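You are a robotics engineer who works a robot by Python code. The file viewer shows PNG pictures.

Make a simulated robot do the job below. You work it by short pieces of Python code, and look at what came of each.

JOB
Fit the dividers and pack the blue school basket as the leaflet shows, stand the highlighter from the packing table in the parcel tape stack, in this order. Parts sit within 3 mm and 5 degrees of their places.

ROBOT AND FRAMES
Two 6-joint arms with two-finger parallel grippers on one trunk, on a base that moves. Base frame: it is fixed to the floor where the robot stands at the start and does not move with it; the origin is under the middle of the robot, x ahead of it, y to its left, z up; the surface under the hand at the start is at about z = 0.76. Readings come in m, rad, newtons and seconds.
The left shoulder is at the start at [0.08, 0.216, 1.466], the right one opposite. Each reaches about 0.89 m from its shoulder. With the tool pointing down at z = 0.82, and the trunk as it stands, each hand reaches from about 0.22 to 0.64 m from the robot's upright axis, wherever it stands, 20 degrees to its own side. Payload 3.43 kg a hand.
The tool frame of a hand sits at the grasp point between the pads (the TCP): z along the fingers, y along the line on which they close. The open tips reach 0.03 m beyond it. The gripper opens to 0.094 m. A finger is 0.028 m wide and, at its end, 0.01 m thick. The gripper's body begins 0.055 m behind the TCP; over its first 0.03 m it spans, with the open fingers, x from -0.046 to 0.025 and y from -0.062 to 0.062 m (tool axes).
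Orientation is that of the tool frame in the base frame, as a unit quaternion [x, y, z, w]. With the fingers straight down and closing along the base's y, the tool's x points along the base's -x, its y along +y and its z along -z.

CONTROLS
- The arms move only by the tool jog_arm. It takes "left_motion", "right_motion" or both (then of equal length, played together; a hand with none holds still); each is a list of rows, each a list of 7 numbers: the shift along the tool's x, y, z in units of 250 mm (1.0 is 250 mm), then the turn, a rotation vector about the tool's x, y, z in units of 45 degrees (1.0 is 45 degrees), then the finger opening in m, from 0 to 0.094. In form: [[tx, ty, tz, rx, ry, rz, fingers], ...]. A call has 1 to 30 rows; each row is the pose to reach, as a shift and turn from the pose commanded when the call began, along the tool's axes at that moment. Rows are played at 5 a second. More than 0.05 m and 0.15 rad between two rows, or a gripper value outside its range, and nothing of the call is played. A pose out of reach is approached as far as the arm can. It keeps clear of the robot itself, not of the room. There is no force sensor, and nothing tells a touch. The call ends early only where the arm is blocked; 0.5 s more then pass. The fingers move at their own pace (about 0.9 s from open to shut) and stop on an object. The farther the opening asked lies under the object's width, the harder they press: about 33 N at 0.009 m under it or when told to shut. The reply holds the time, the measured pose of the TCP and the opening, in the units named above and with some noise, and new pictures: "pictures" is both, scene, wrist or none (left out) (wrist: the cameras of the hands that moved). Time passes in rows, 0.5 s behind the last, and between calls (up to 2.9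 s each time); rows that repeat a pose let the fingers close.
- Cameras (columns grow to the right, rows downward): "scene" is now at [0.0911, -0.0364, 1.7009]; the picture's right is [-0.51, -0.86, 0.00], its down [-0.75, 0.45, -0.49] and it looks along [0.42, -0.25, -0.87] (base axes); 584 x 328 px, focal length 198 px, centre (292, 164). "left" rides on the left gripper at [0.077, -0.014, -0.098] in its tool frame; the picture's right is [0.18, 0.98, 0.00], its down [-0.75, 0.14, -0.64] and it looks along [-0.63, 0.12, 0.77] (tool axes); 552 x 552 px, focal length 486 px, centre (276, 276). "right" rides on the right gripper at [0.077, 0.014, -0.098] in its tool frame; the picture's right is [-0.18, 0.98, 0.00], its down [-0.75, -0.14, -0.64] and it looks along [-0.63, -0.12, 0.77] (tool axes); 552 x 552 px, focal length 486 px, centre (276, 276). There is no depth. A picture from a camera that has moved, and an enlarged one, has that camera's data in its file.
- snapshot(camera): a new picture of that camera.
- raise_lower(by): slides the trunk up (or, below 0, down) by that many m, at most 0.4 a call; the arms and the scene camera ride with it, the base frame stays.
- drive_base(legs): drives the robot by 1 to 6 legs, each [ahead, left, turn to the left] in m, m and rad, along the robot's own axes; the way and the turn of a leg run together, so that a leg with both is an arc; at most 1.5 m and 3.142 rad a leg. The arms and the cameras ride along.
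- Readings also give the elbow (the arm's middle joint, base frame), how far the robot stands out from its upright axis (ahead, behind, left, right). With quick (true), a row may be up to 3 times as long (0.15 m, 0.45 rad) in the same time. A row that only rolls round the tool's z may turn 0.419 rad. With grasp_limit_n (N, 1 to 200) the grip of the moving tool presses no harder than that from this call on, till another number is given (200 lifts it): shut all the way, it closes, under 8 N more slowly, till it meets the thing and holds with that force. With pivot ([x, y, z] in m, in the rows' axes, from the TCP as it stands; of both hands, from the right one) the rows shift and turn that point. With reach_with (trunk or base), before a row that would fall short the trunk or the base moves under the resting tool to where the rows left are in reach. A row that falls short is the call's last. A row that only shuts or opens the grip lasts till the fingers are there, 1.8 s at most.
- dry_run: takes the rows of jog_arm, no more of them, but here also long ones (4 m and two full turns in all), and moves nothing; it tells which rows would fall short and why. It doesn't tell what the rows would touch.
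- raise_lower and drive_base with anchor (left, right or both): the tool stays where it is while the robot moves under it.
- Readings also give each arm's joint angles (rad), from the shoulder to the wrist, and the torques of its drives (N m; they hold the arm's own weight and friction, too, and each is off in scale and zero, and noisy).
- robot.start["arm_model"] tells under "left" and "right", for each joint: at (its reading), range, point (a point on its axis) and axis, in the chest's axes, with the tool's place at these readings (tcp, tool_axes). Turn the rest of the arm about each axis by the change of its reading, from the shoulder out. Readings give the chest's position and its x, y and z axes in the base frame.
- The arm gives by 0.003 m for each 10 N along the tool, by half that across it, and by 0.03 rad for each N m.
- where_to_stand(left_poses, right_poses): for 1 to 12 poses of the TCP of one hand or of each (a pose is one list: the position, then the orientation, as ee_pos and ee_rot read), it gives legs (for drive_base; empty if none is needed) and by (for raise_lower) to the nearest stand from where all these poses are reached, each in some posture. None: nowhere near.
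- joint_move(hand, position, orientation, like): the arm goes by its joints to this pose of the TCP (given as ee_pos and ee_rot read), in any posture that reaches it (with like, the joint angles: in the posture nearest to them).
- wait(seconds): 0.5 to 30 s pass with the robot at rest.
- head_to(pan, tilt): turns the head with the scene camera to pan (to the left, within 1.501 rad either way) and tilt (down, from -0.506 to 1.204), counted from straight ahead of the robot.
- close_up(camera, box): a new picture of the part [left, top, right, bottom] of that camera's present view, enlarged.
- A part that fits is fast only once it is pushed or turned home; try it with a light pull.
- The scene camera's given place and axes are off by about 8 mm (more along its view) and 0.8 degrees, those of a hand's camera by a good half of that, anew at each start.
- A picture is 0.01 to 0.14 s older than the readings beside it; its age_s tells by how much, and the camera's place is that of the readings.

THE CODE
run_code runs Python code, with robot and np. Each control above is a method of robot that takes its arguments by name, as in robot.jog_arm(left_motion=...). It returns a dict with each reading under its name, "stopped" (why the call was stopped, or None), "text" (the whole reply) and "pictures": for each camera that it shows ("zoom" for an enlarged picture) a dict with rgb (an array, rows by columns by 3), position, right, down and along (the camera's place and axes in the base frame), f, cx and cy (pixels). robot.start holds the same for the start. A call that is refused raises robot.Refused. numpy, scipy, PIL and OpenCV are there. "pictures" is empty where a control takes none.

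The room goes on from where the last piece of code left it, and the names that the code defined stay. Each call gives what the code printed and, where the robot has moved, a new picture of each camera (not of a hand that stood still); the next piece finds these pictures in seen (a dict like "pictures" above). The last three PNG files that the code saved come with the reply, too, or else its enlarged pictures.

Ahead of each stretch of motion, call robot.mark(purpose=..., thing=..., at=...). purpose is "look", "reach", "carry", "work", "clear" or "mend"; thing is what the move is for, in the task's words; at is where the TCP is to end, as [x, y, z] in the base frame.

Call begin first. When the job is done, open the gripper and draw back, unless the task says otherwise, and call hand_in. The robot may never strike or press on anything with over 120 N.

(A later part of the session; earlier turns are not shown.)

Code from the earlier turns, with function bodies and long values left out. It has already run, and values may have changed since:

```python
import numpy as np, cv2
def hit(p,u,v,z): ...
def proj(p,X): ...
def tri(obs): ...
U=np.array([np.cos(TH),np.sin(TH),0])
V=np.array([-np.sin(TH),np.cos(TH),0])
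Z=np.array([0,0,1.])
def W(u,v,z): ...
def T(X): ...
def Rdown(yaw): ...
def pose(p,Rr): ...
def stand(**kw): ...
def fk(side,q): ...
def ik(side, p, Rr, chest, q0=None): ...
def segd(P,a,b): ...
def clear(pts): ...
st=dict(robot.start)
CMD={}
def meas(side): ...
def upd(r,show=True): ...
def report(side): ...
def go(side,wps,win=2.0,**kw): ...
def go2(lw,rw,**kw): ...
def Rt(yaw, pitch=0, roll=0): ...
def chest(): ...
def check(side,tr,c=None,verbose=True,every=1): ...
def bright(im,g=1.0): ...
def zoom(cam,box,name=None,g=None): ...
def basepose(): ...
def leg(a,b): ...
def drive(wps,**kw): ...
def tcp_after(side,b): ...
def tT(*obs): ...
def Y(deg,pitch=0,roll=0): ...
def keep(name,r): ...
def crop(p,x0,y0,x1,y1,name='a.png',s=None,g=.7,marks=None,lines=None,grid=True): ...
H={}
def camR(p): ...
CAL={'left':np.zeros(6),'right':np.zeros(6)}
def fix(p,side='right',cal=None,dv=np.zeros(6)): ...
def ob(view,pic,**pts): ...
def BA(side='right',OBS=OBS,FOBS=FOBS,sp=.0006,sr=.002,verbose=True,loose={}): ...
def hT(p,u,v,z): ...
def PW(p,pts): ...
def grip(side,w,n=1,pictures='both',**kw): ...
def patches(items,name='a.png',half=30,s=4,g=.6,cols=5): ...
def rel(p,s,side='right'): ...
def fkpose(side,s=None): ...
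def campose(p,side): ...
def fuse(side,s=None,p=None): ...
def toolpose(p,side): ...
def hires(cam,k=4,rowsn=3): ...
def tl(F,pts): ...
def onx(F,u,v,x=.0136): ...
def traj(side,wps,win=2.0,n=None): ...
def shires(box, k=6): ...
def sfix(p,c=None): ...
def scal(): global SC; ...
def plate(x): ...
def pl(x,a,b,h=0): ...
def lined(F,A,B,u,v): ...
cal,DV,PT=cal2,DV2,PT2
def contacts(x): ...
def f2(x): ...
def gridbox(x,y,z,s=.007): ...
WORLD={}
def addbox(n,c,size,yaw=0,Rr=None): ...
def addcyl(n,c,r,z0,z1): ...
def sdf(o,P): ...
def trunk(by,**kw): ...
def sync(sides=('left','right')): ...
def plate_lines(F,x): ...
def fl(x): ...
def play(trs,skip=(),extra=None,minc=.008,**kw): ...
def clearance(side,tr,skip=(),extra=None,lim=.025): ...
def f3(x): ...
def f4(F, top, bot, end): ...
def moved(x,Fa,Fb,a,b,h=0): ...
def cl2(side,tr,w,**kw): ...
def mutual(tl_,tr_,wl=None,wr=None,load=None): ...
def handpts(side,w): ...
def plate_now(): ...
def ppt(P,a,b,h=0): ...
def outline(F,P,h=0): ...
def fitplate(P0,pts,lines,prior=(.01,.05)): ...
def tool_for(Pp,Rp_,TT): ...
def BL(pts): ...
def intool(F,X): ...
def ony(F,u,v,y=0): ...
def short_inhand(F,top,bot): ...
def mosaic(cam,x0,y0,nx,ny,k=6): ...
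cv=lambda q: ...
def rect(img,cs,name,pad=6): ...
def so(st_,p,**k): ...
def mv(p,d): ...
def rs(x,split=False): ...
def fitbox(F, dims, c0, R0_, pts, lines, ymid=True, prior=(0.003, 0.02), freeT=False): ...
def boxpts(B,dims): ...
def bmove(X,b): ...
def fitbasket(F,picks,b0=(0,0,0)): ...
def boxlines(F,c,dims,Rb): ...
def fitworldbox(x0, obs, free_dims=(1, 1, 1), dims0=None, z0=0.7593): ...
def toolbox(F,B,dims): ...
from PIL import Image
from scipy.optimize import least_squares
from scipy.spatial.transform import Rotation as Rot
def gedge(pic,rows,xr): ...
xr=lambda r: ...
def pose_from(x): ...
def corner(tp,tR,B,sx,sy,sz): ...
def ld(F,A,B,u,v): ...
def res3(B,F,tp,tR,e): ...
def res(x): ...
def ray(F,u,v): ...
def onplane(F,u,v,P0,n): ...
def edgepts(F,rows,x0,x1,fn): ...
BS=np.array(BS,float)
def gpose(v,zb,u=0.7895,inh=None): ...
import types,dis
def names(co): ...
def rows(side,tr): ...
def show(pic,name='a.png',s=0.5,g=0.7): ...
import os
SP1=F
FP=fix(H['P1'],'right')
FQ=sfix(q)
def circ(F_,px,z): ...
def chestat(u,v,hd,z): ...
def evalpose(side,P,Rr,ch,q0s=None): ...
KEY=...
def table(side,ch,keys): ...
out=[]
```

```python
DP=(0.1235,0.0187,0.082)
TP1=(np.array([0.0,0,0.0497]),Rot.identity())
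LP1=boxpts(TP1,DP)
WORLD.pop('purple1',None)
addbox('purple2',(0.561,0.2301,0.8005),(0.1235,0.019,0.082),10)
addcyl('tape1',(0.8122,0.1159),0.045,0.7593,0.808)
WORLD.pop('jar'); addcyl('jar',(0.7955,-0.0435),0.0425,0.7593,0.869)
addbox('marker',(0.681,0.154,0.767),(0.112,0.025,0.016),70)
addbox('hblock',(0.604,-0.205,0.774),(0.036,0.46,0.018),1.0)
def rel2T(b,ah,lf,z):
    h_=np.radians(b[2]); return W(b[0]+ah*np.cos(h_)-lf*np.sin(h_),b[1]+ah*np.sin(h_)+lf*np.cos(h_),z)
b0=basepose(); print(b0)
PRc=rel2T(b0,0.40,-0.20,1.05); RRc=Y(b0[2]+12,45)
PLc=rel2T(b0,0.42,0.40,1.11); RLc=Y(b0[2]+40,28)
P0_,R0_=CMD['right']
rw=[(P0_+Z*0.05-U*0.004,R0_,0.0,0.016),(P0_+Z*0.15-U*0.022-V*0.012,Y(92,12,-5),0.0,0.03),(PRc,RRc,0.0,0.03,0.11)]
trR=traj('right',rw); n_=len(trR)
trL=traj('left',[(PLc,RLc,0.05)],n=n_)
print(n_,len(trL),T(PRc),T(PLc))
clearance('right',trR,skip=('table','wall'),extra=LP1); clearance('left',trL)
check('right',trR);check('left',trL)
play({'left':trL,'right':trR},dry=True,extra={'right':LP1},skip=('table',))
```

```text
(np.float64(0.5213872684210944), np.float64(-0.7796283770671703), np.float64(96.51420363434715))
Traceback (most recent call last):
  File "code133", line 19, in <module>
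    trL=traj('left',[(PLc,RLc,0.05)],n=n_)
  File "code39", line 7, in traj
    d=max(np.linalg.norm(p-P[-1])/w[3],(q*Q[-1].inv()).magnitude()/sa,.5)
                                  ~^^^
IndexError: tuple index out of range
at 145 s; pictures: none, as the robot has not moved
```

```python
trL=traj('left',[(PLc,RLc,0.05,0.03)],n=n_)
print(n_,len(trL),T(PRc),T(PLc))
clearance('right',trR,skip=('table','wall'),extra=LP1); clearance('left',trL)
check('right',trR);check('left',trL)
play({'left':trL,'right':trR},dry=True,extra={'right':LP1},skip=('table',))
def ride(b_from,b_to,P,Rr):
    d=T(P); dh=np.radians(b_to[2]-b_from[2]); x=np.array([d[0]-b_from[0],d[1]-b_from[1]])
    x=np.array([[np.cos(dh),-np.sin(dh)],[np.sin(dh),np.cos(dh)]])@x
    return W(b_to[0]+x[0],b_to[1]+x[1],d[2]),Rot.from_euler('z',dh)*Rr
def basepath(b0,wps,n=12):
    out=[];a=b0
    for b in wps:
        l=leg(a,b); h_=np.radians(a[2]); x=np.array(a[:2],float)
        for i in range(n):
            hm=h_+l[2]/n/2
            x=x+np.array([np.cos(hm)*l[0]-np.sin(hm)*l[1],np.sin(hm)*l[0]+np.cos(hm)*l[1]])/n; h_+=l[2]/n
            out.append((x[0],x[1],np.degrees(h_)))
        a=b
    return out
WPS=[(0.2,-0.856,64),(-0.07,-0.5,10),(0.0965,-0.044,-50)]
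bp=basepath(b0,WPS)
print(np.round(bp,3)[::2])
clearance('left',[(*ride(b0,b,PLc,RLc),0.05) for b in bp],lim=0.1)
clearance('right',[(*ride(b0,b,PRc,RRc),0.02) for b in bp],extra=LP1,lim=0.1)
for lg in [(0.33,-0.455),(0.33,0.255)]:
    print(lg,min(np.hypot(b[0]-lg[0],b[1]-lg[1]) for b in bp), [round(np.hypot(b[0]-lg[0],b[1]-lg[1]),3) for b in [(0.5216,-0.7796),(0.2,-0.856),(-0.07,-0.5),(0.123,-0.114),(0.0965,-0.044),(0.07,0.026),(0.079,-0.21)]])
```

```text
16 16 [ 0.6747 -0.3595  1.05  ] [ 0.0763 -0.4077  1.11  ]
right 16 rows; near: {'load-orange': (9.2, 8)}
left 16 rows; near: {}
right rows 16 ik err 0.0 mm, joint margin 0.19, arm axis-leaflet 0.304 qmin [ 0.08 -0.48  0.    1.13 -0.1  -1.72 -0.3 ] qmax [ 0.34  0.33  0.    2.38  0.22 -1.14 -0.24]
left rows 16 ik err 0.0 mm, joint margin 0.15, arm axis-leaflet 0.423 qmin [ 0.29 -0.4   0.    2.32 -0.13 -1.84 -0.2 ] qmax [ 0.43 -0.    0.    2.41  0.08 -1.64  0.2 ]
left 16 rows; near: {}
right 16 rows; near: {'body-wall': (-2.9, 0), 'load-orange': (9.2, 8)}
16 rows; DRY: every row is in reach
left rows 16 ik err 0.0 mm, joint margin 0.15, arm axis-leaflet 0.423 qmin [ 0.29 -0.4   0.    2.32 -0.13 -1.84 -0.2 ] qmax [ 0.43 -0.    0.    2.41  0.08 -1.64  0.2 ]
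right rows 16 ik err 0.0 mm, joint margin 0.19, arm axis-leaflet 0.304 qmin [ 0.08 -0.48  0.    1.13 -0.1  -1.72 -0.3 ] qmax [ 0.34  0.33  0.    2.38  0.22 -1.14 -0.24]
[[  0.497  -0.793  93.805]
 [  0.446  -0.816  88.386]
 [  0.393  -0.834  82.967]
 [  0.339  -0.847  77.548]
 [  0.284  -0.854  72.129]
 [  0.228  -0.857  66.71 ]
 [  0.166  -0.838  59.5  ]
 [  0.102  -0.794  50.5  ]
 [  0.047  -0.74   41.5  ]
 [  0.     -0.679  32.5  ]
 [ -0.036  -0.611  23.5  ]
 [ -0.062  -0.538  14.5  ]
 [ -0.075  -0.458   5.   ]
 [ -0.075  -0.373  -5.   ]
 [ -0.061  -0.29  -15.   ]
 [ -0.032  -0.21  -25.   ]
 [  0.011  -0.137 -35.   ]
 [  0.065  -0.072 -45.   ]]
left 36 rows; near: {'fing-leaflet': (50.4, 30)}
right 36 rows; near: {}
(0.33, -0.455) 0.3767821165923408 [np.float64(0.377), np.float64(0.422), np.float64(0.403), np.float64(0.399), np.float64(0.473), np.float64(0.547), np.float64(0.351)]
(0.33, 0.255) 0.3792255923227609 [np.float64(1.052), np.float64(1.119), np.float64(0.854), np.float64(0.423), np.float64(0.379), np.float64(0.346), np.float64(0.528)]
at 145 s; pictures: scene
```

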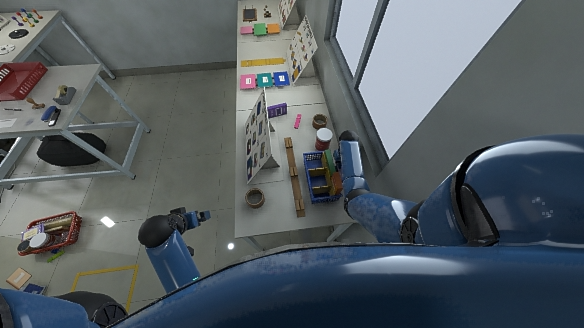

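```python
rw=[(P0_+Z*0.05-U*0.004,R0_,0.0,0.016),(P0_+Z*0.165-U*0.016-V*0.006,Y(92,12,-5),0.0,0.03),(PRc+Z*0.005,RRc,0.0,0.03,0.11)]
trR=traj('right',rw); n_=len(trR)
trL=traj('left',[(PLc,RLc,0.05,0.03)],n=n_)
robot.mark(purpose='carry',thing='purple ink pad, lifted for the drive to the front of the table',at=[float(x) for x in PRc])
r=play({'left':trL,'right':trR},extra={'right':LP1},skip=('table','wall'))
H['P3']=hires('right'); show(H['P3'])
```

```text
left 16 rows; near: {}
right 16 rows; near: {'load-orange': (21.7, 9)}
t 148.2 stopped None base [0.2147, -0.913, 1.326] chest z 1.4661
left T [ 0.075  -0.4088  1.112 ] err mm [-1.3 -1.1  2. ] rot err deg [ 0.22  0.07 -0.04] w 0.0501 q [0.436, -0.002, 0.0, 2.321, -0.126, -1.84, 0.197]
right T [ 0.675  -0.3609  1.055 ] err mm [ 0.3 -1.4  0. ] rot err deg [-0.43 -0.19 -0.01] w 0.0185 q [0.079, -0.469, 0.0, 2.395, 0.216, -1.176, -0.29]
at 148 s; pictures: scene, right, left, a.png
```

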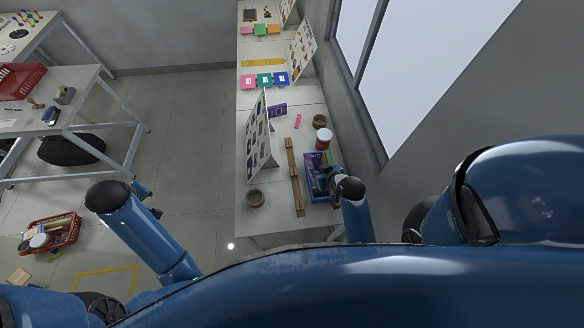

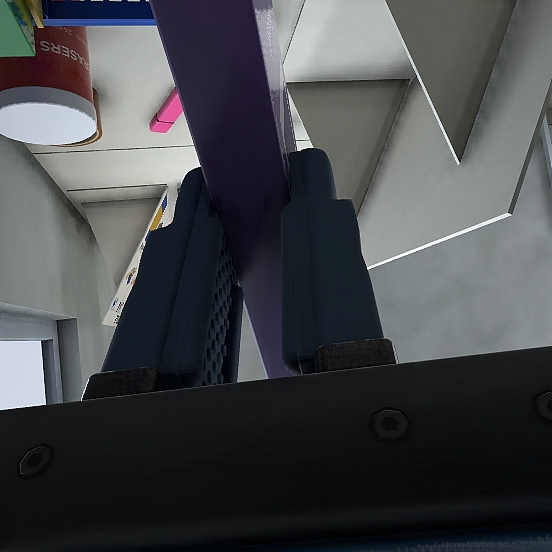

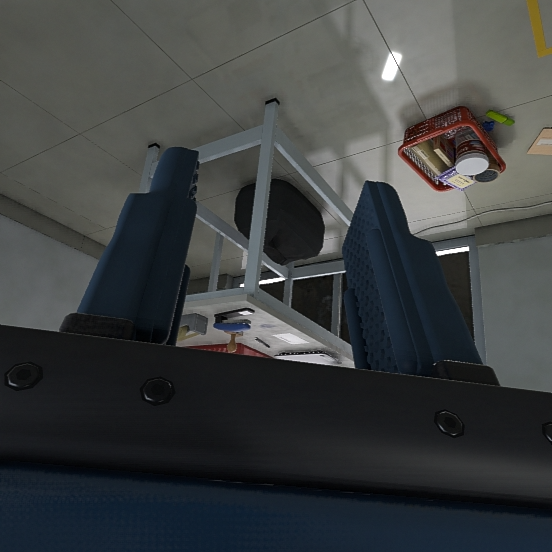

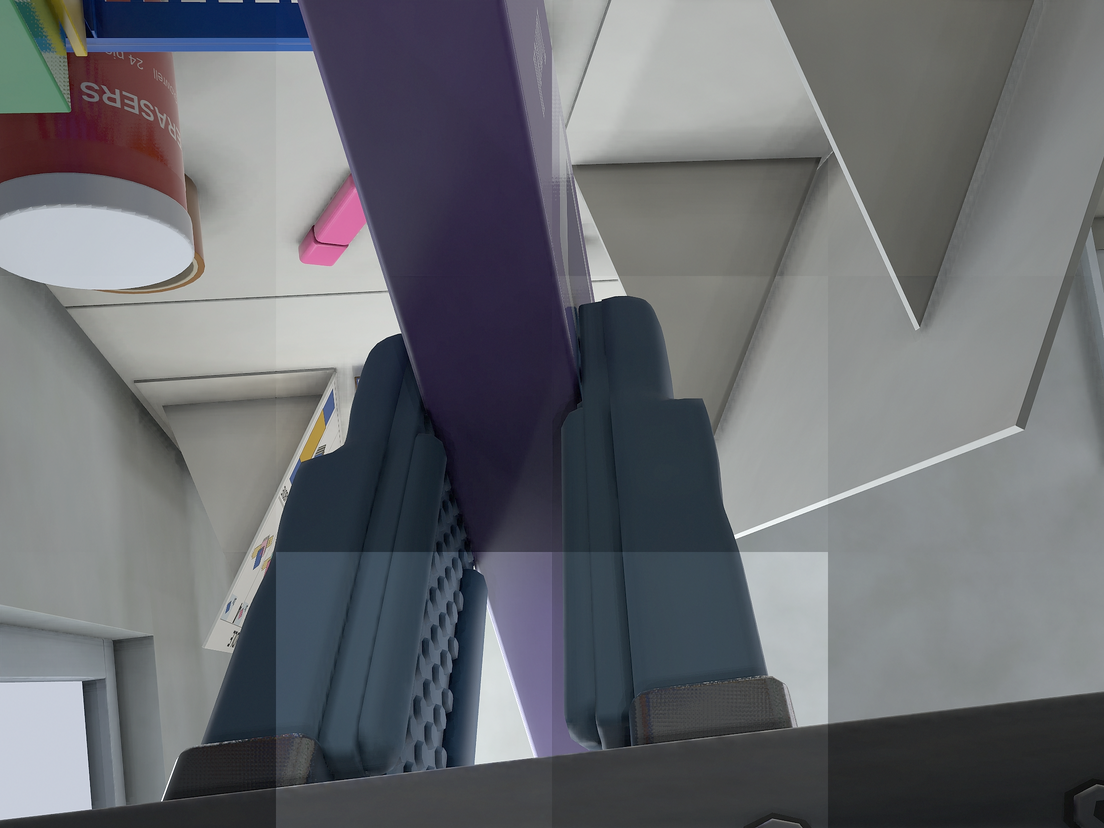

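```python
F3_=fix(H['P3'],'right')
crop(F3_,0,250,460,620,'a.png',s=2.5)
def circres(x,obs):
    out=[]
    for F_,px,zi,ri in obs:
        for a,b in px:
            P_=hT(F_,a,b,x[zi]); out.append((np.hypot(P_[0]-x[0],P_[1]-x[1])-x[ri])*1000)
    return out
obs=[(F3_,[(388,490),(216,580),(140,411),(20,430),(20,535),(330,555),(300,432)],2,3),(FQ,[(401.8,264),(446,228),(495.5,268),(450,302),(415,239),(483,292)],2,3)]
s_=least_squares(circres,[0.7955,-0.0435,0.868,0.042],args=(obs,),x_scale=0.001);print(s_.x,np.round(s_.fun,1))
JAR=s_.x
for z in (0.85,0.852,0.854,0.856): print(z,[round(np.hypot(*(hT(F3_,a,b,z)[:2]-JAR[:2])),4) for a,b in [(130,346),(20,360),(300,372)]])
robot.mark(purpose='carry',thing='purple ink pad, to the front of the table, where the second ink pad is in reach',at=[float(x) for x in ride(b0,WPS[-1],PRc,RRc)[0]])
r=drive(WPS)
print(basepose(),st['stopped'],st['stands out'],st['chest position'])
```

```text
[ 0.7924 -0.0493  0.875   0.0413] [ 1.   2.2 -0.2 -0.5 -2.  -1.4  1.  -0.6  1.   1.1 -0.4 -1.4  0.2]
0.85 [np.float64(0.02), np.float64(0.03), np.float64(0.0281)]
0.852 [np.float64(0.0235), np.float64(0.0312), np.float64(0.0298)]
0.854 [np.float64(0.0271), np.float64(0.0328), np.float64(0.0319)]
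0.856 [np.float64(0.0308), np.float64(0.0348), np.float64(0.0343)]
legs [[-0.131  0.308 -0.567]
 [-0.001  0.464 -0.942]
 [ 0.001  0.508 -1.047]]
t 157.2 stopped None base [0.0711, -0.0697, -1.225] chest z 1.4658
base now [  0.091   -0.0403 -49.6473]
(np.float64(0.09103501991028318), np.float64(-0.04032276218135789), np.float64(-49.64732990352585)) None [0.463, 0.407, 0.444, 0.357] [0.0681, -0.0695, 1.4658]
at 157 s; pictures: scene, right, left, a.png
```

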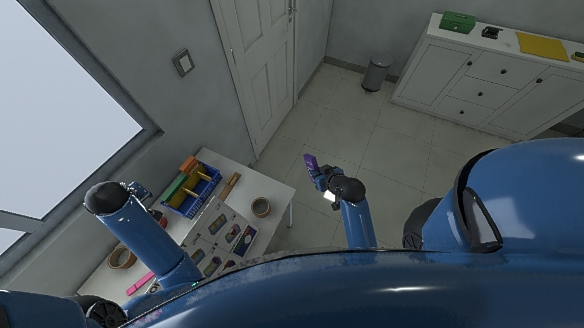

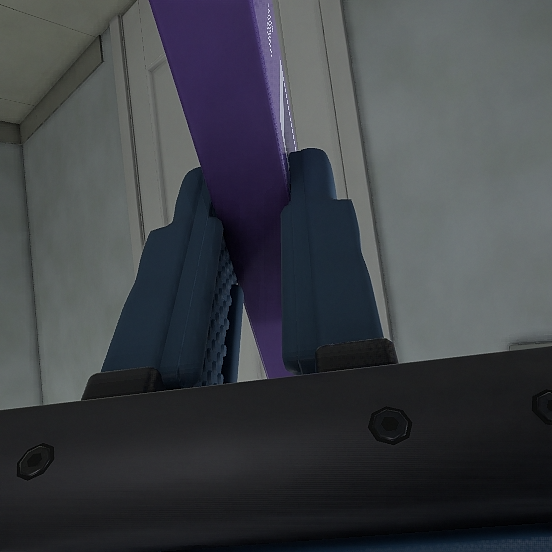

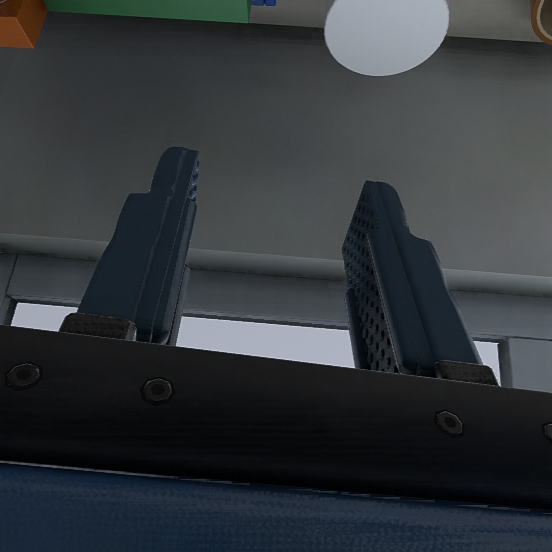

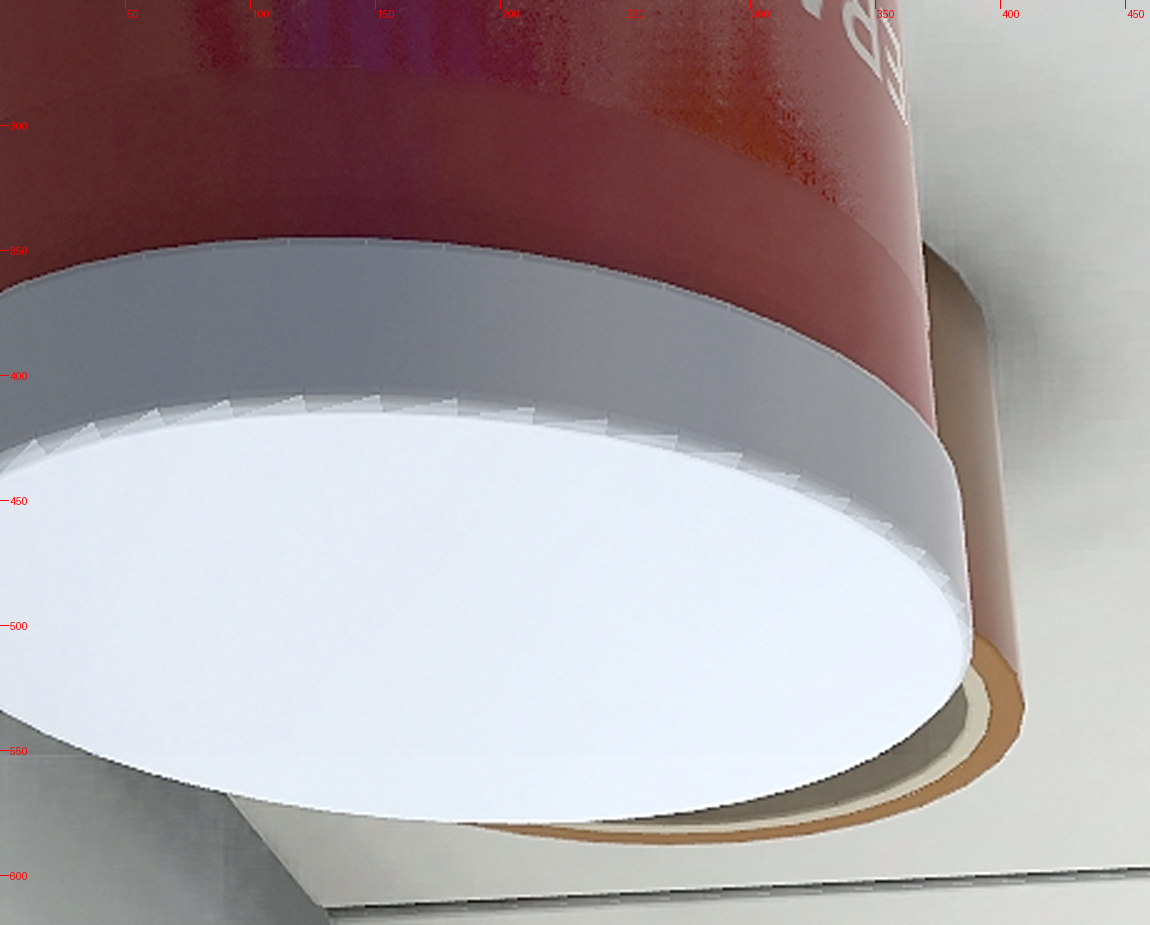

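```python
robot.mark(purpose='look',thing='second purple ink pad and the basket',at=[float(x) for x in CMD['left'][0]])
r=robot.head_to(pan=0.85,tilt=0.95); upd(r)
sp=r['pictures']['scene']; FS=sfix(sp)
for k,X in {'p2':W(0.561,0.23,0.84),'basketR':W(0.72,-0.37,0.83),'jar':W(0.795,-0.04,0.87),'t2':W(0.399,-0.328,0.8)}.items(): print(k,proj(FS,X).round(0))
show(sp,'a.png',2,0.8)
print(T(FS['position']))
```

```text
t 158.9 stopped None base [0.0713, -0.0696, -1.225] chest z 1.4647
p2 [227. 209.]
basketR [348. 180.]
jar [285. 164.]
t2 [350. 245.]
[ 0.1815 -0.065   1.7207]
at 159 s; pictures: scene, a.png
```

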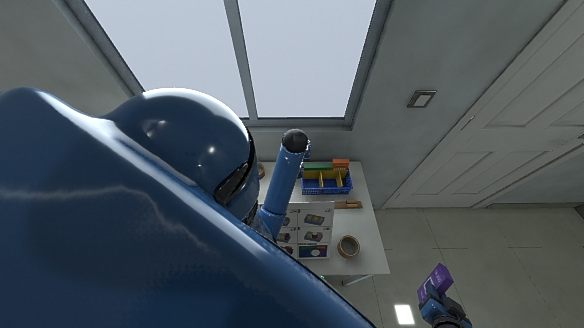

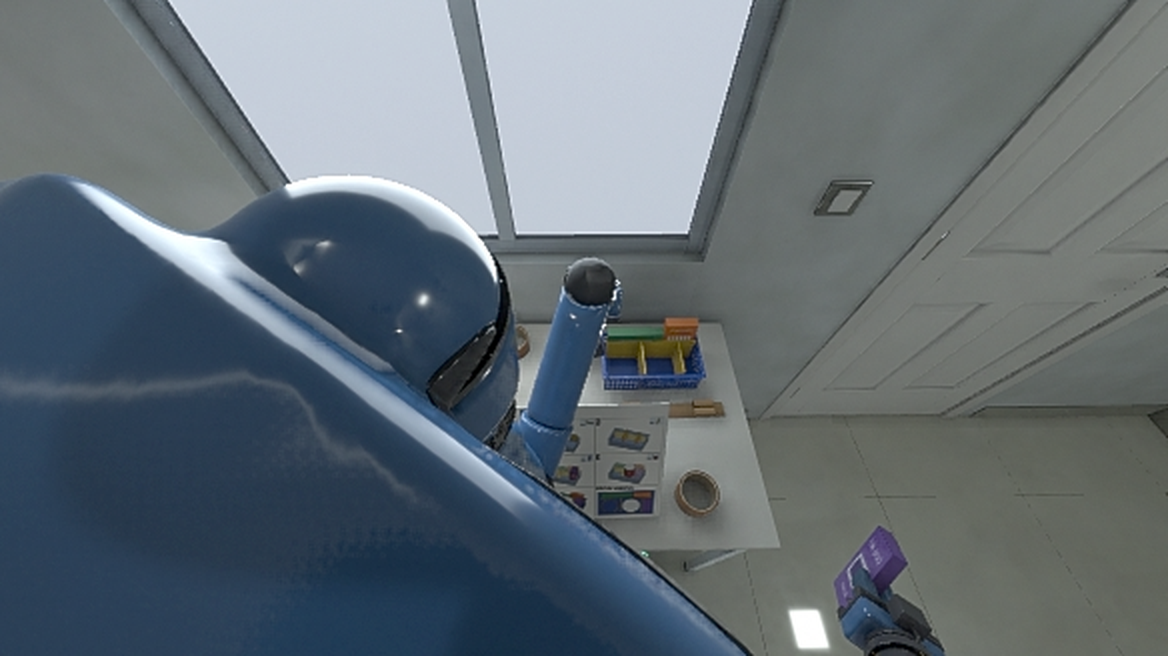

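```python
q=shires((296,150,392,270)); FB=sfix(q); SF1=FB
print(q['rgb'].shape)
mk=[tuple(proj(FB,bmove(PT[k],BS))) for k in ('FLtop','FRtop','r1aw','r2aw')]+[tuple(proj(FB,W(*x))) for x in [(0.7776,-0.2914,0.8996),(0.7775,-0.3731,0.8996),(0.7755,-0.143,0.8665)]]
crop(FB,0,0,420,340,'a.png',s=3,marks=mk)
crop(FB,0,330,420,780,'b.png',s=2.6)
H['LA']=hires('left'); show(H['LA'],'c.png')
print(CAL)
```

```text
(984, 584, 3)
{'left': array([ 0.0046, -0.0014, -0.007 , -0.0014,  0.0001, -0.0042]), 'right': array([-0.0035,  0.0033,  0.0029,  0.0006, -0.0008,  0.0012])}
at 159 s; pictures: a.png, b.png, c.png
```

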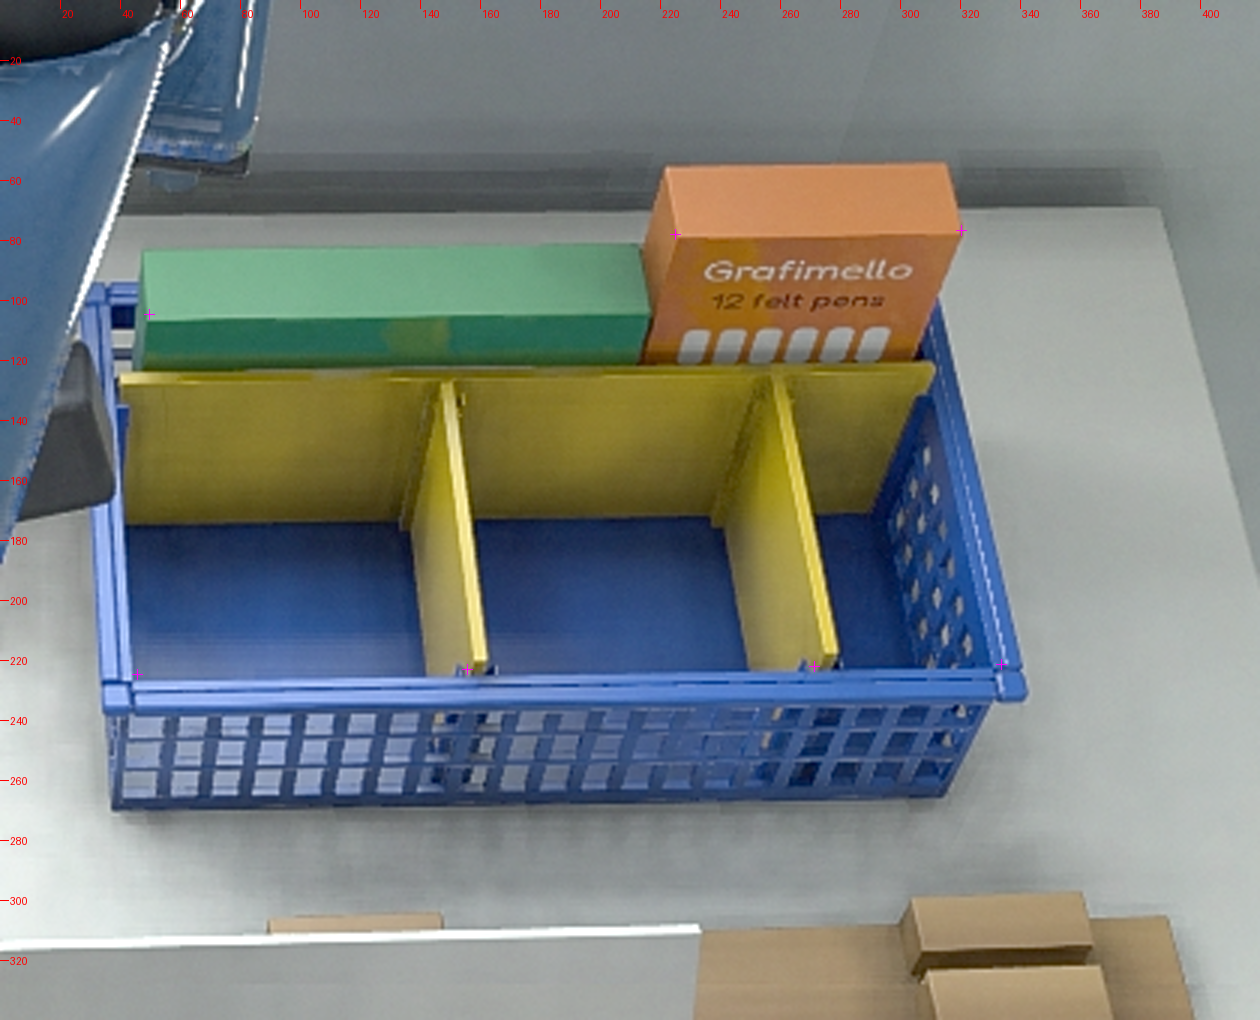

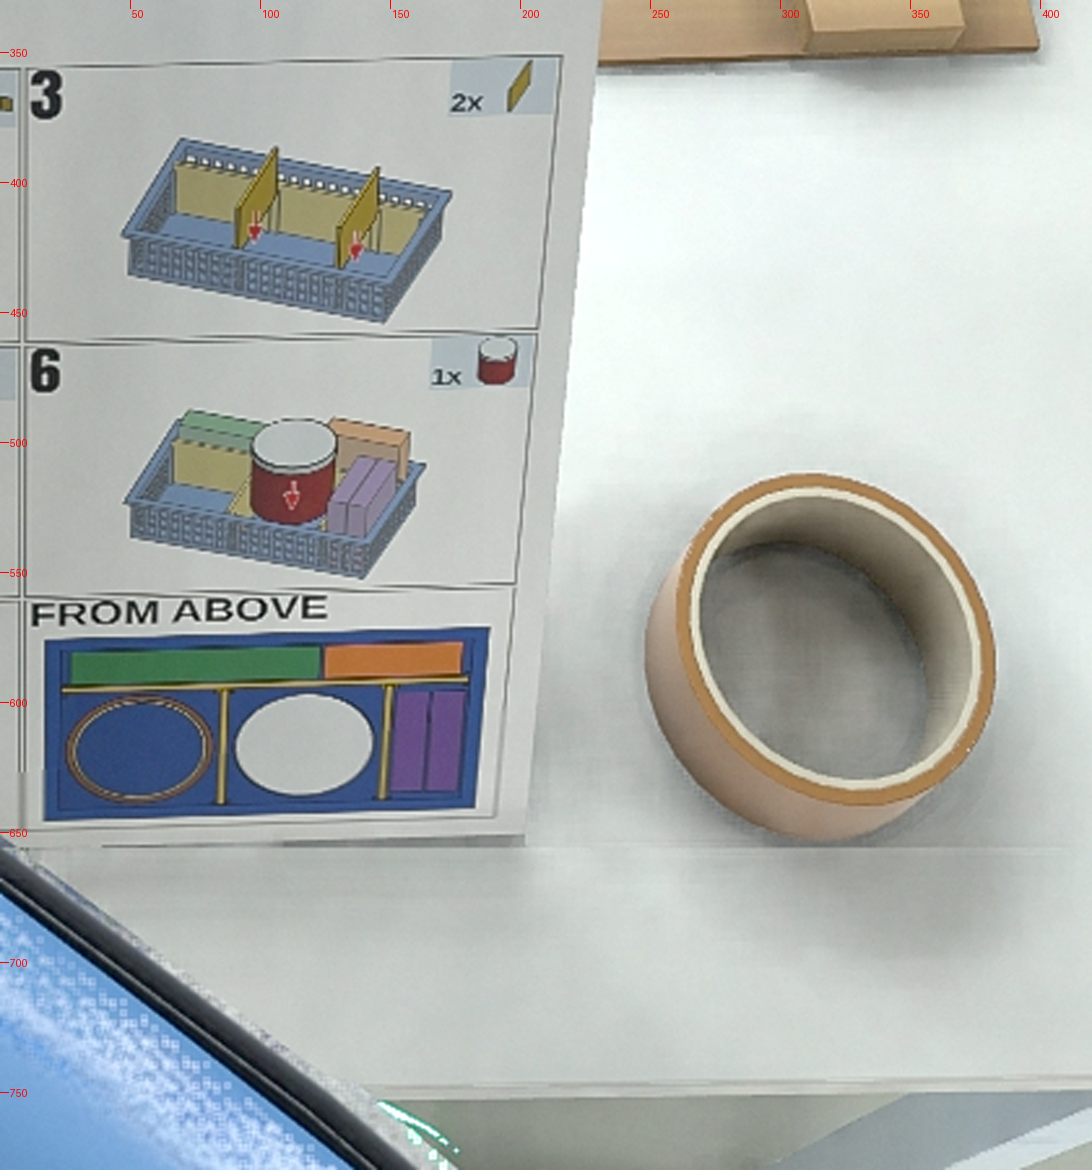

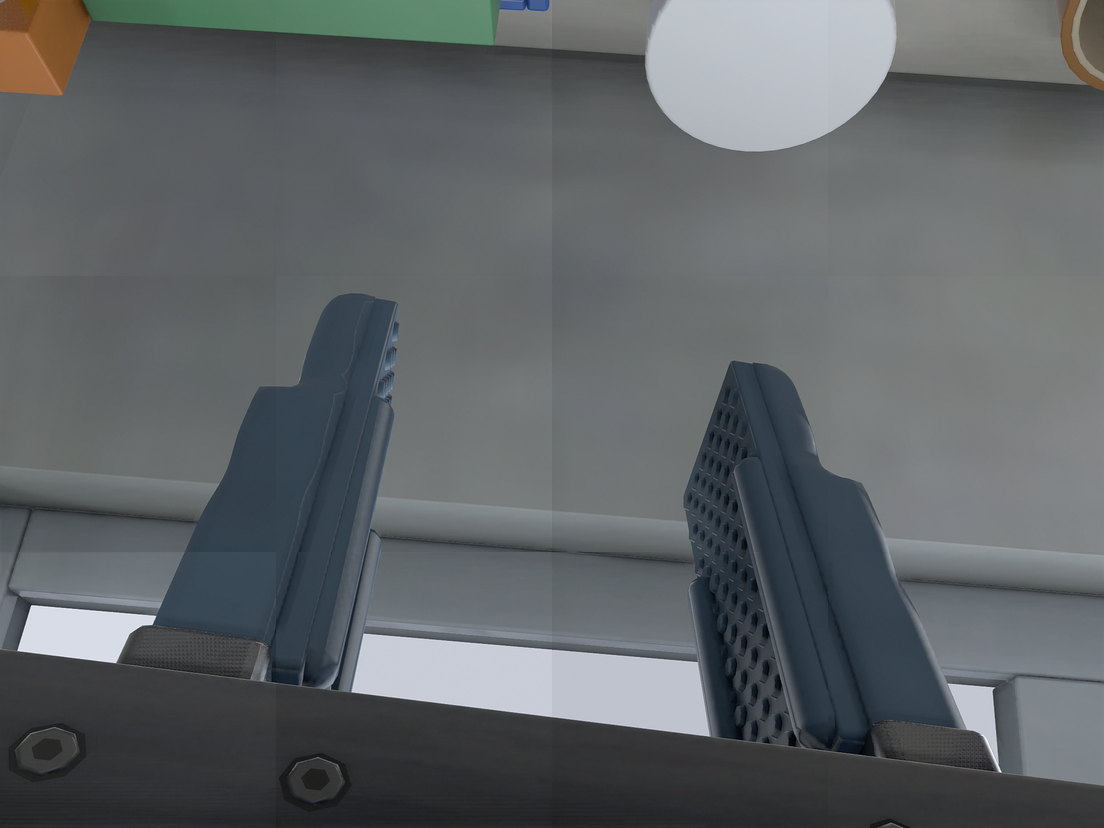

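```python
# scene offset from basket corners
dxy=np.mean([np.array(a)-proj(FB,bmove(PT[k],BS)) for k,a in (('FLtop',(43.8,226.3)),('FRtop',(331.5,223)))],0); print(dxy)
def shift(F_,d):
    G=dict(F_); G['cx']=F_['cx']+d[0]; G['cy']=F_['cy']+d[1]; return G
FBs=shift(FB,dxy)
print('orange',[hT(FBs,a,b,0.8996).round(4) for a,b in [(226,79),(320.5,78),(222,55.5),(315.5,54)]])
print('green',[hT(FBs,a,b,0.8665).round(4) for a,b in [(46.3,106.7),(216.5,104),(47.3,83.3),(213,81)]])
print('tape2',circ(FBs,[(259.8,578),(312,511.7),(382.7,588),(330,639),(281,524),(367,623)],0.808))
FLA=fix(H['LA'],'left')
crop(FP,560,660,860,1200,'a.png',s=2)
crop(FLA,1300,680,1620,1220,'b.png',s=2)
im1=Image.open('a.png');im2=Image.open('b.png')
crop(FP,1330,520,1560,1120,'a.png',s=2); crop(FLA,620,560,850,1160,'b.png',s=2)
im3=Image.open('a.png');im4=Image.open('b.png')
s1=Image.new('RGB',(im1.width+im2.width,1080)); s1.paste(im1,(0,0)); s1.paste(im2,(im1.width,0)); s1.save('a.png')
s2=Image.new('RGB',(im3.width+im4.width,1200)); s2.paste(im3,(0,0)); s2.paste(im4,(im3.width,0)); s2.save('b.png')
crop(FLA,0,0,1150,260,'c.png',s=1.4)
```

```text
[-2.2521  1.4622]
orange [array([ 0.7782, -0.2942,  0.8996]), array([ 0.778 , -0.3753,  0.8996]), array([ 0.8035, -0.2943,  0.8996]), array([ 0.8038, -0.3758,  0.8996])]
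green [array([ 0.775 , -0.1419,  0.8665]), array([ 0.7754, -0.2912,  0.8665]), array([ 0.8002, -0.1442,  0.8665]), array([ 0.8003, -0.2915,  0.8665])]
tape2 (array([ 0.3969, -0.3248]), np.float64(0.0879), array([ 0.9,  0.6,  0.6, -0.1, -1.4, -0.7]))
Traceback (most recent call last):
  File "code139", line 16, in <module>
    s1=Image.new('RGB',(im1.width+im2.width,1080)); s1.paste(im1,(0,0)); s1.paste(im2,(im1.width,0)); s1.save('a.png')
                                                    ~~~~~~~~^^^^^^^^^^^
OSError: broken data stream when reading image file
at 159 s; pictures: a.png, b.png
```

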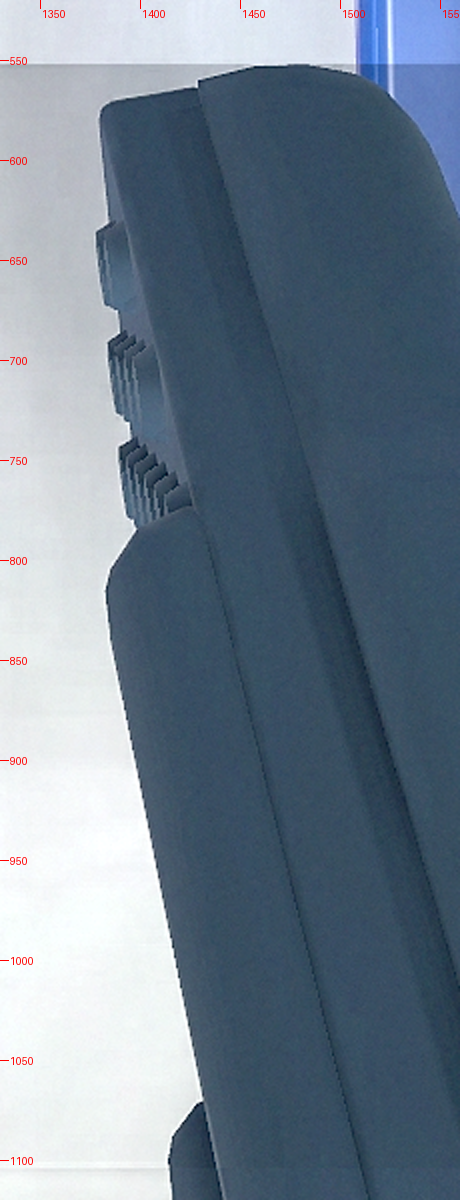

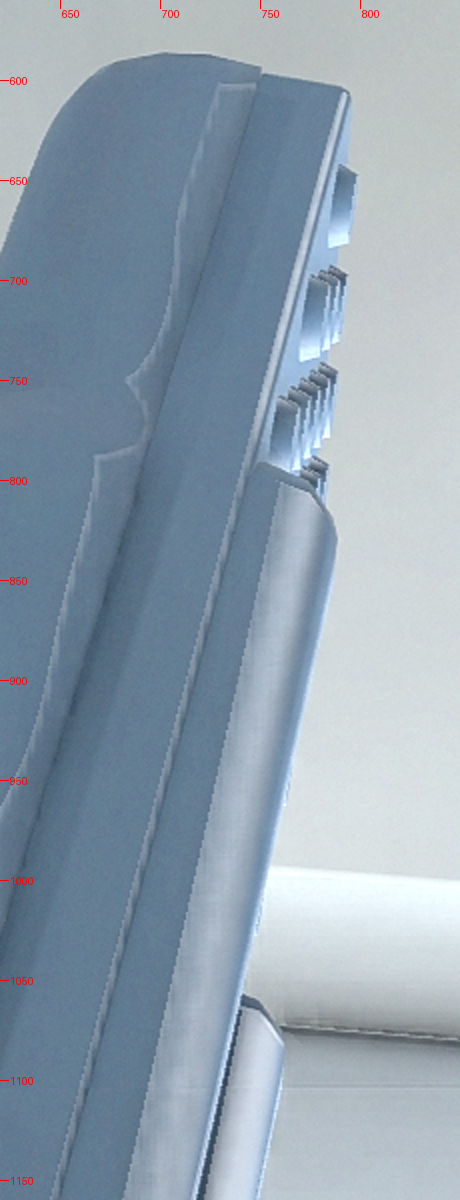

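```python
crop(SP1,190,330,270,430,'a.png',s=12,g=0.8)
crop(FB,200,40,350,150,'b.png',s=8,g=0.8)
show(H['O5'],'c.png')
print(T(H['O5']['fused'][0]),H['O5']['w'])
```

```text
[ 0.7883 -0.3344  0.9514] 0.0497
at 159 s; pictures: a.png, b.png, c.png
```

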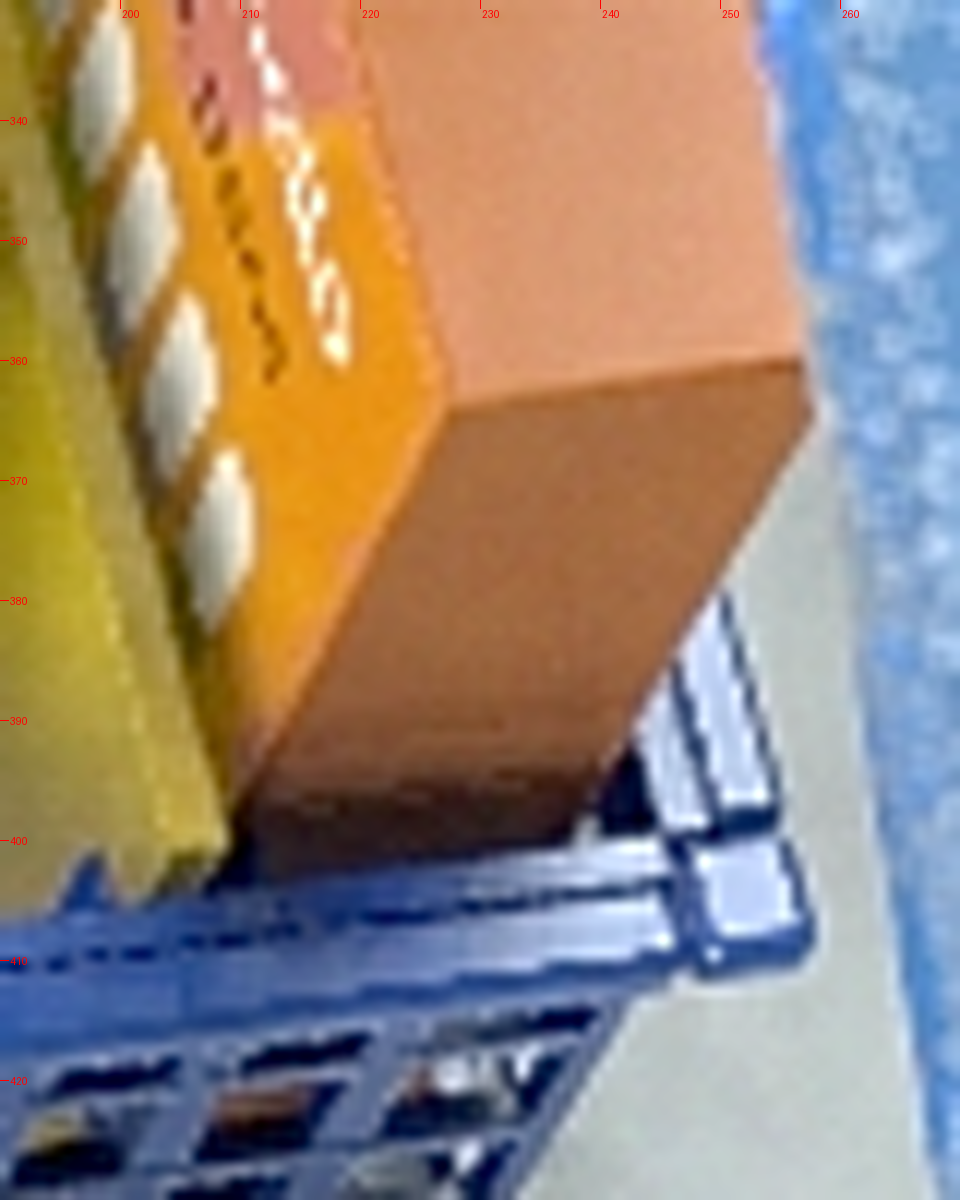

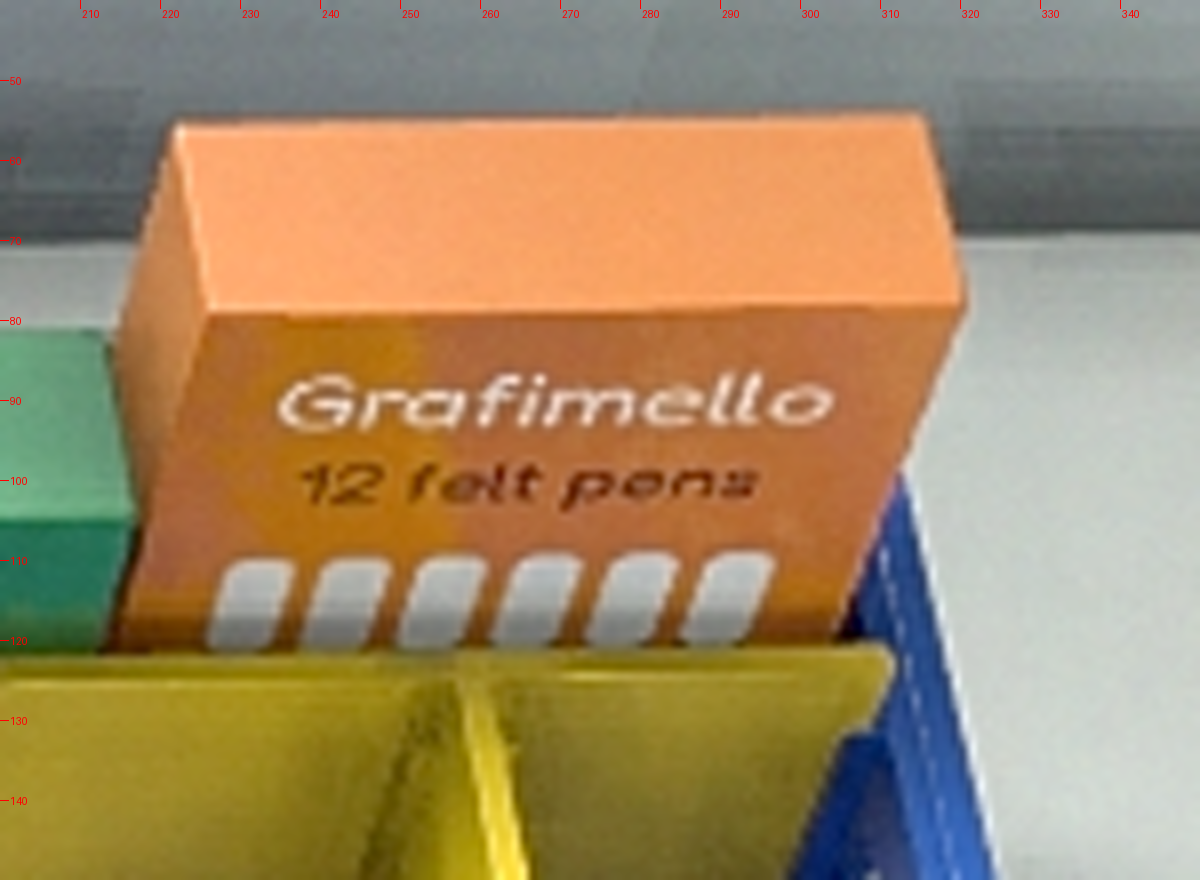

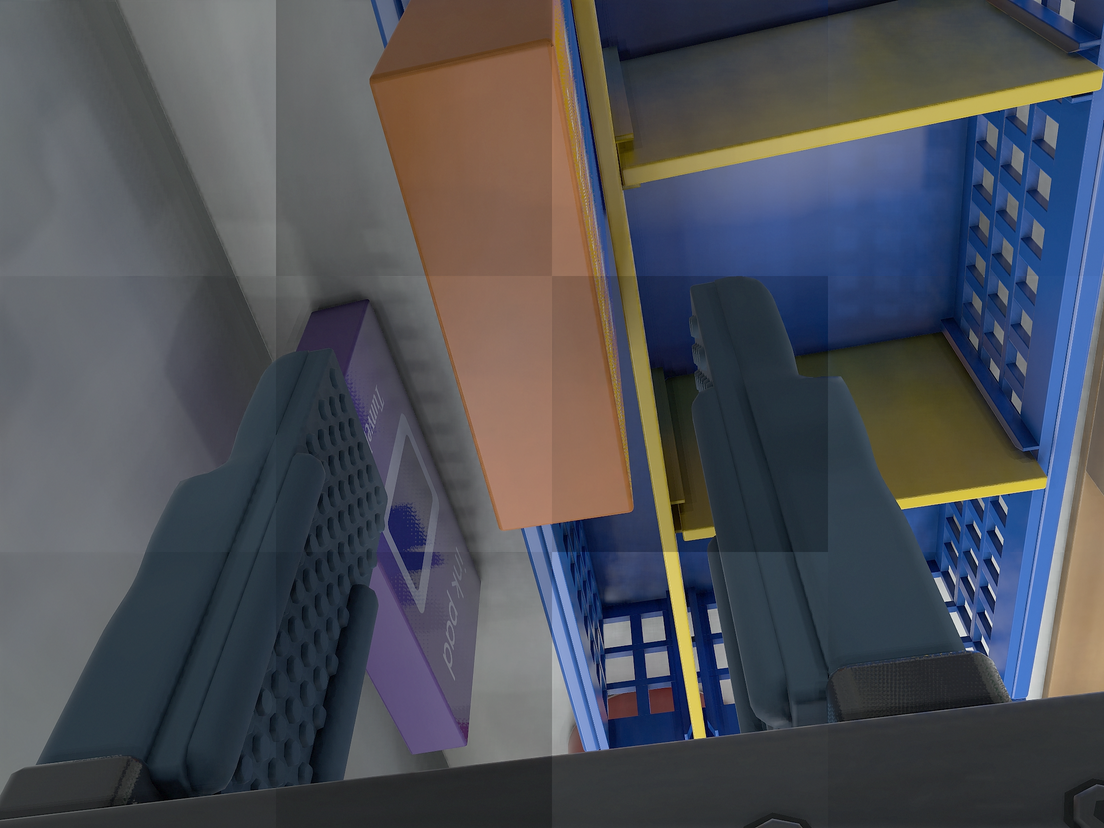

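```python
FO=fix(H['O5'],'right')
print('O5 orange',[hT(FO,a,b,0.8996).round(4) for a,b in [(741,161),(1104,85),(999,1060),(1267,1024)]])
print('O5 backwall',[hT(FO,a,b,0.8338).round(4) for a,b in [(1076,1056),(1217,1497)]])
print('O5 divider back',[hT(FO,a,b,0.8415).round(4) for a,b in [(1148,0),(1387,1478)]],'front',[hT(FO,a,b,0.8415).round(4) for a,b in [(1186,0),(1412,1475)]])
print('O5 frontwall',[hT(FO,a,b,0.8338).round(4) for a,b in [(2170,260),(2022,1395)]])
print('SP1 BR',hT(SP1,245,399.5,0.8338),'div',hT(SP1,204.3,402,0.8415),hT(SP1,208.7,401.3,0.8415),'FR',hT(SP1,81.5,420.8,0.8338))
print('tri',tT((SP1,227.3,364),(FBs,320.7,78)),tT((SP1,201.3,265.5),(FBs,226,79)),tT((SP1,233,262),(FBs,222,55.5)))
print('tri green',tT((SP1,148.5,131.5),(FBs,46.3,106.7)),tT((SP1,179,128.5),(FBs,47.3,83.3)))
print('tri div end',tT((SP1,204.3,402),(FBs,311.5,124.5)),tT((SP1,208.7,401.3),(FBs,310.8,120.8)))
```

```text
O5 orange [array([ 0.8019, -0.3763,  0.8996]), array([ 0.776 , -0.3759,  0.8996]), array([ 0.8032, -0.2936,  0.8996]), array([ 0.777 , -0.2928,  0.8996])]
O5 backwall [array([ 0.8076, -0.2406,  0.8338]), array([ 0.8042, -0.1395,  0.8338])]
O5 divider back [array([ 0.7732, -0.3693,  0.8415]), array([ 0.7745, -0.1486,  0.8415])] front [array([ 0.7697, -0.3686,  0.8415]), array([ 0.7704, -0.1485,  0.8415])]
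O5 frontwall [array([ 0.6728, -0.3227,  0.8338]), array([ 0.67  , -0.1394,  0.8338])]
SP1 BR [ 0.8036 -0.3797  0.8338] div [ 0.7693 -0.3801  0.8415] [ 0.7729 -0.38    0.8415] FR [ 0.6733 -0.3798  0.8338]
[ 0.7765 -0.3746  0.9017] [[-0.0, 0.0], [-0.0, -0.0]]
[ 0.7763 -0.2932  0.9028] [[-0.3, 0.3], [-0.2, -0.4]]
[ 0.8013 -0.2934  0.9028] [[-0.2, 0.2], [-0.1, -0.2]]
tri [ 0.7765 -0.3746  0.9017] [ 0.7763 -0.2932  0.9028] [ 0.8013 -0.2934  0.9028]
[ 0.7745 -0.1422  0.8661] [[0.6, -0.6], [0.4, 0.7]]
[ 0.7999 -0.144   0.8672] [[-0.2, 0.2], [-0.1, -0.2]]
tri green [ 0.7745 -0.1422  0.8661] [ 0.7999 -0.144   0.8672]
[ 0.7696 -0.3798  0.8406] [[0.0, -0.0], [0.0, 0.0]]
[ 0.7732 -0.3798  0.8411] [[0.2, -0.2], [0.1, 0.2]]
tri div end [ 0.7696 -0.3798  0.8406] [ 0.7732 -0.3798  0.8411]
at 159 s; pictures: none, as the robot has not moved
```

```python
WORLD.pop('orange'); addbox('orange',(0.7889,-0.334,0.832),(0.0255,0.082,0.141))
def side_by_side(items,name):
    ims=[]
    for F_,box,s in items:
        crop(F_,*box,'tmp.png',s=s); ims.append(Image.open('tmp.png').copy())
    S_=Image.new('RGB',(sum(i.width for i in ims),max(i.height for i in ims))); x=0
    for i in ims: S_.paste(i,(x,0)); x+=i.width
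    S_.save(name); os.remove('tmp.png')
side_by_side([(FP,(560,660,860,1220),2),(FLA,(1340,680,1640,1220),2)],'a.png')
crop(FLA,0,0,1150,260,'b.png',s=1.4)
crop(FLA,1250,0,2208,330,'c.png',s=1.4)
```

```text
at 159 s; pictures: a.png, b.png, c.png
```

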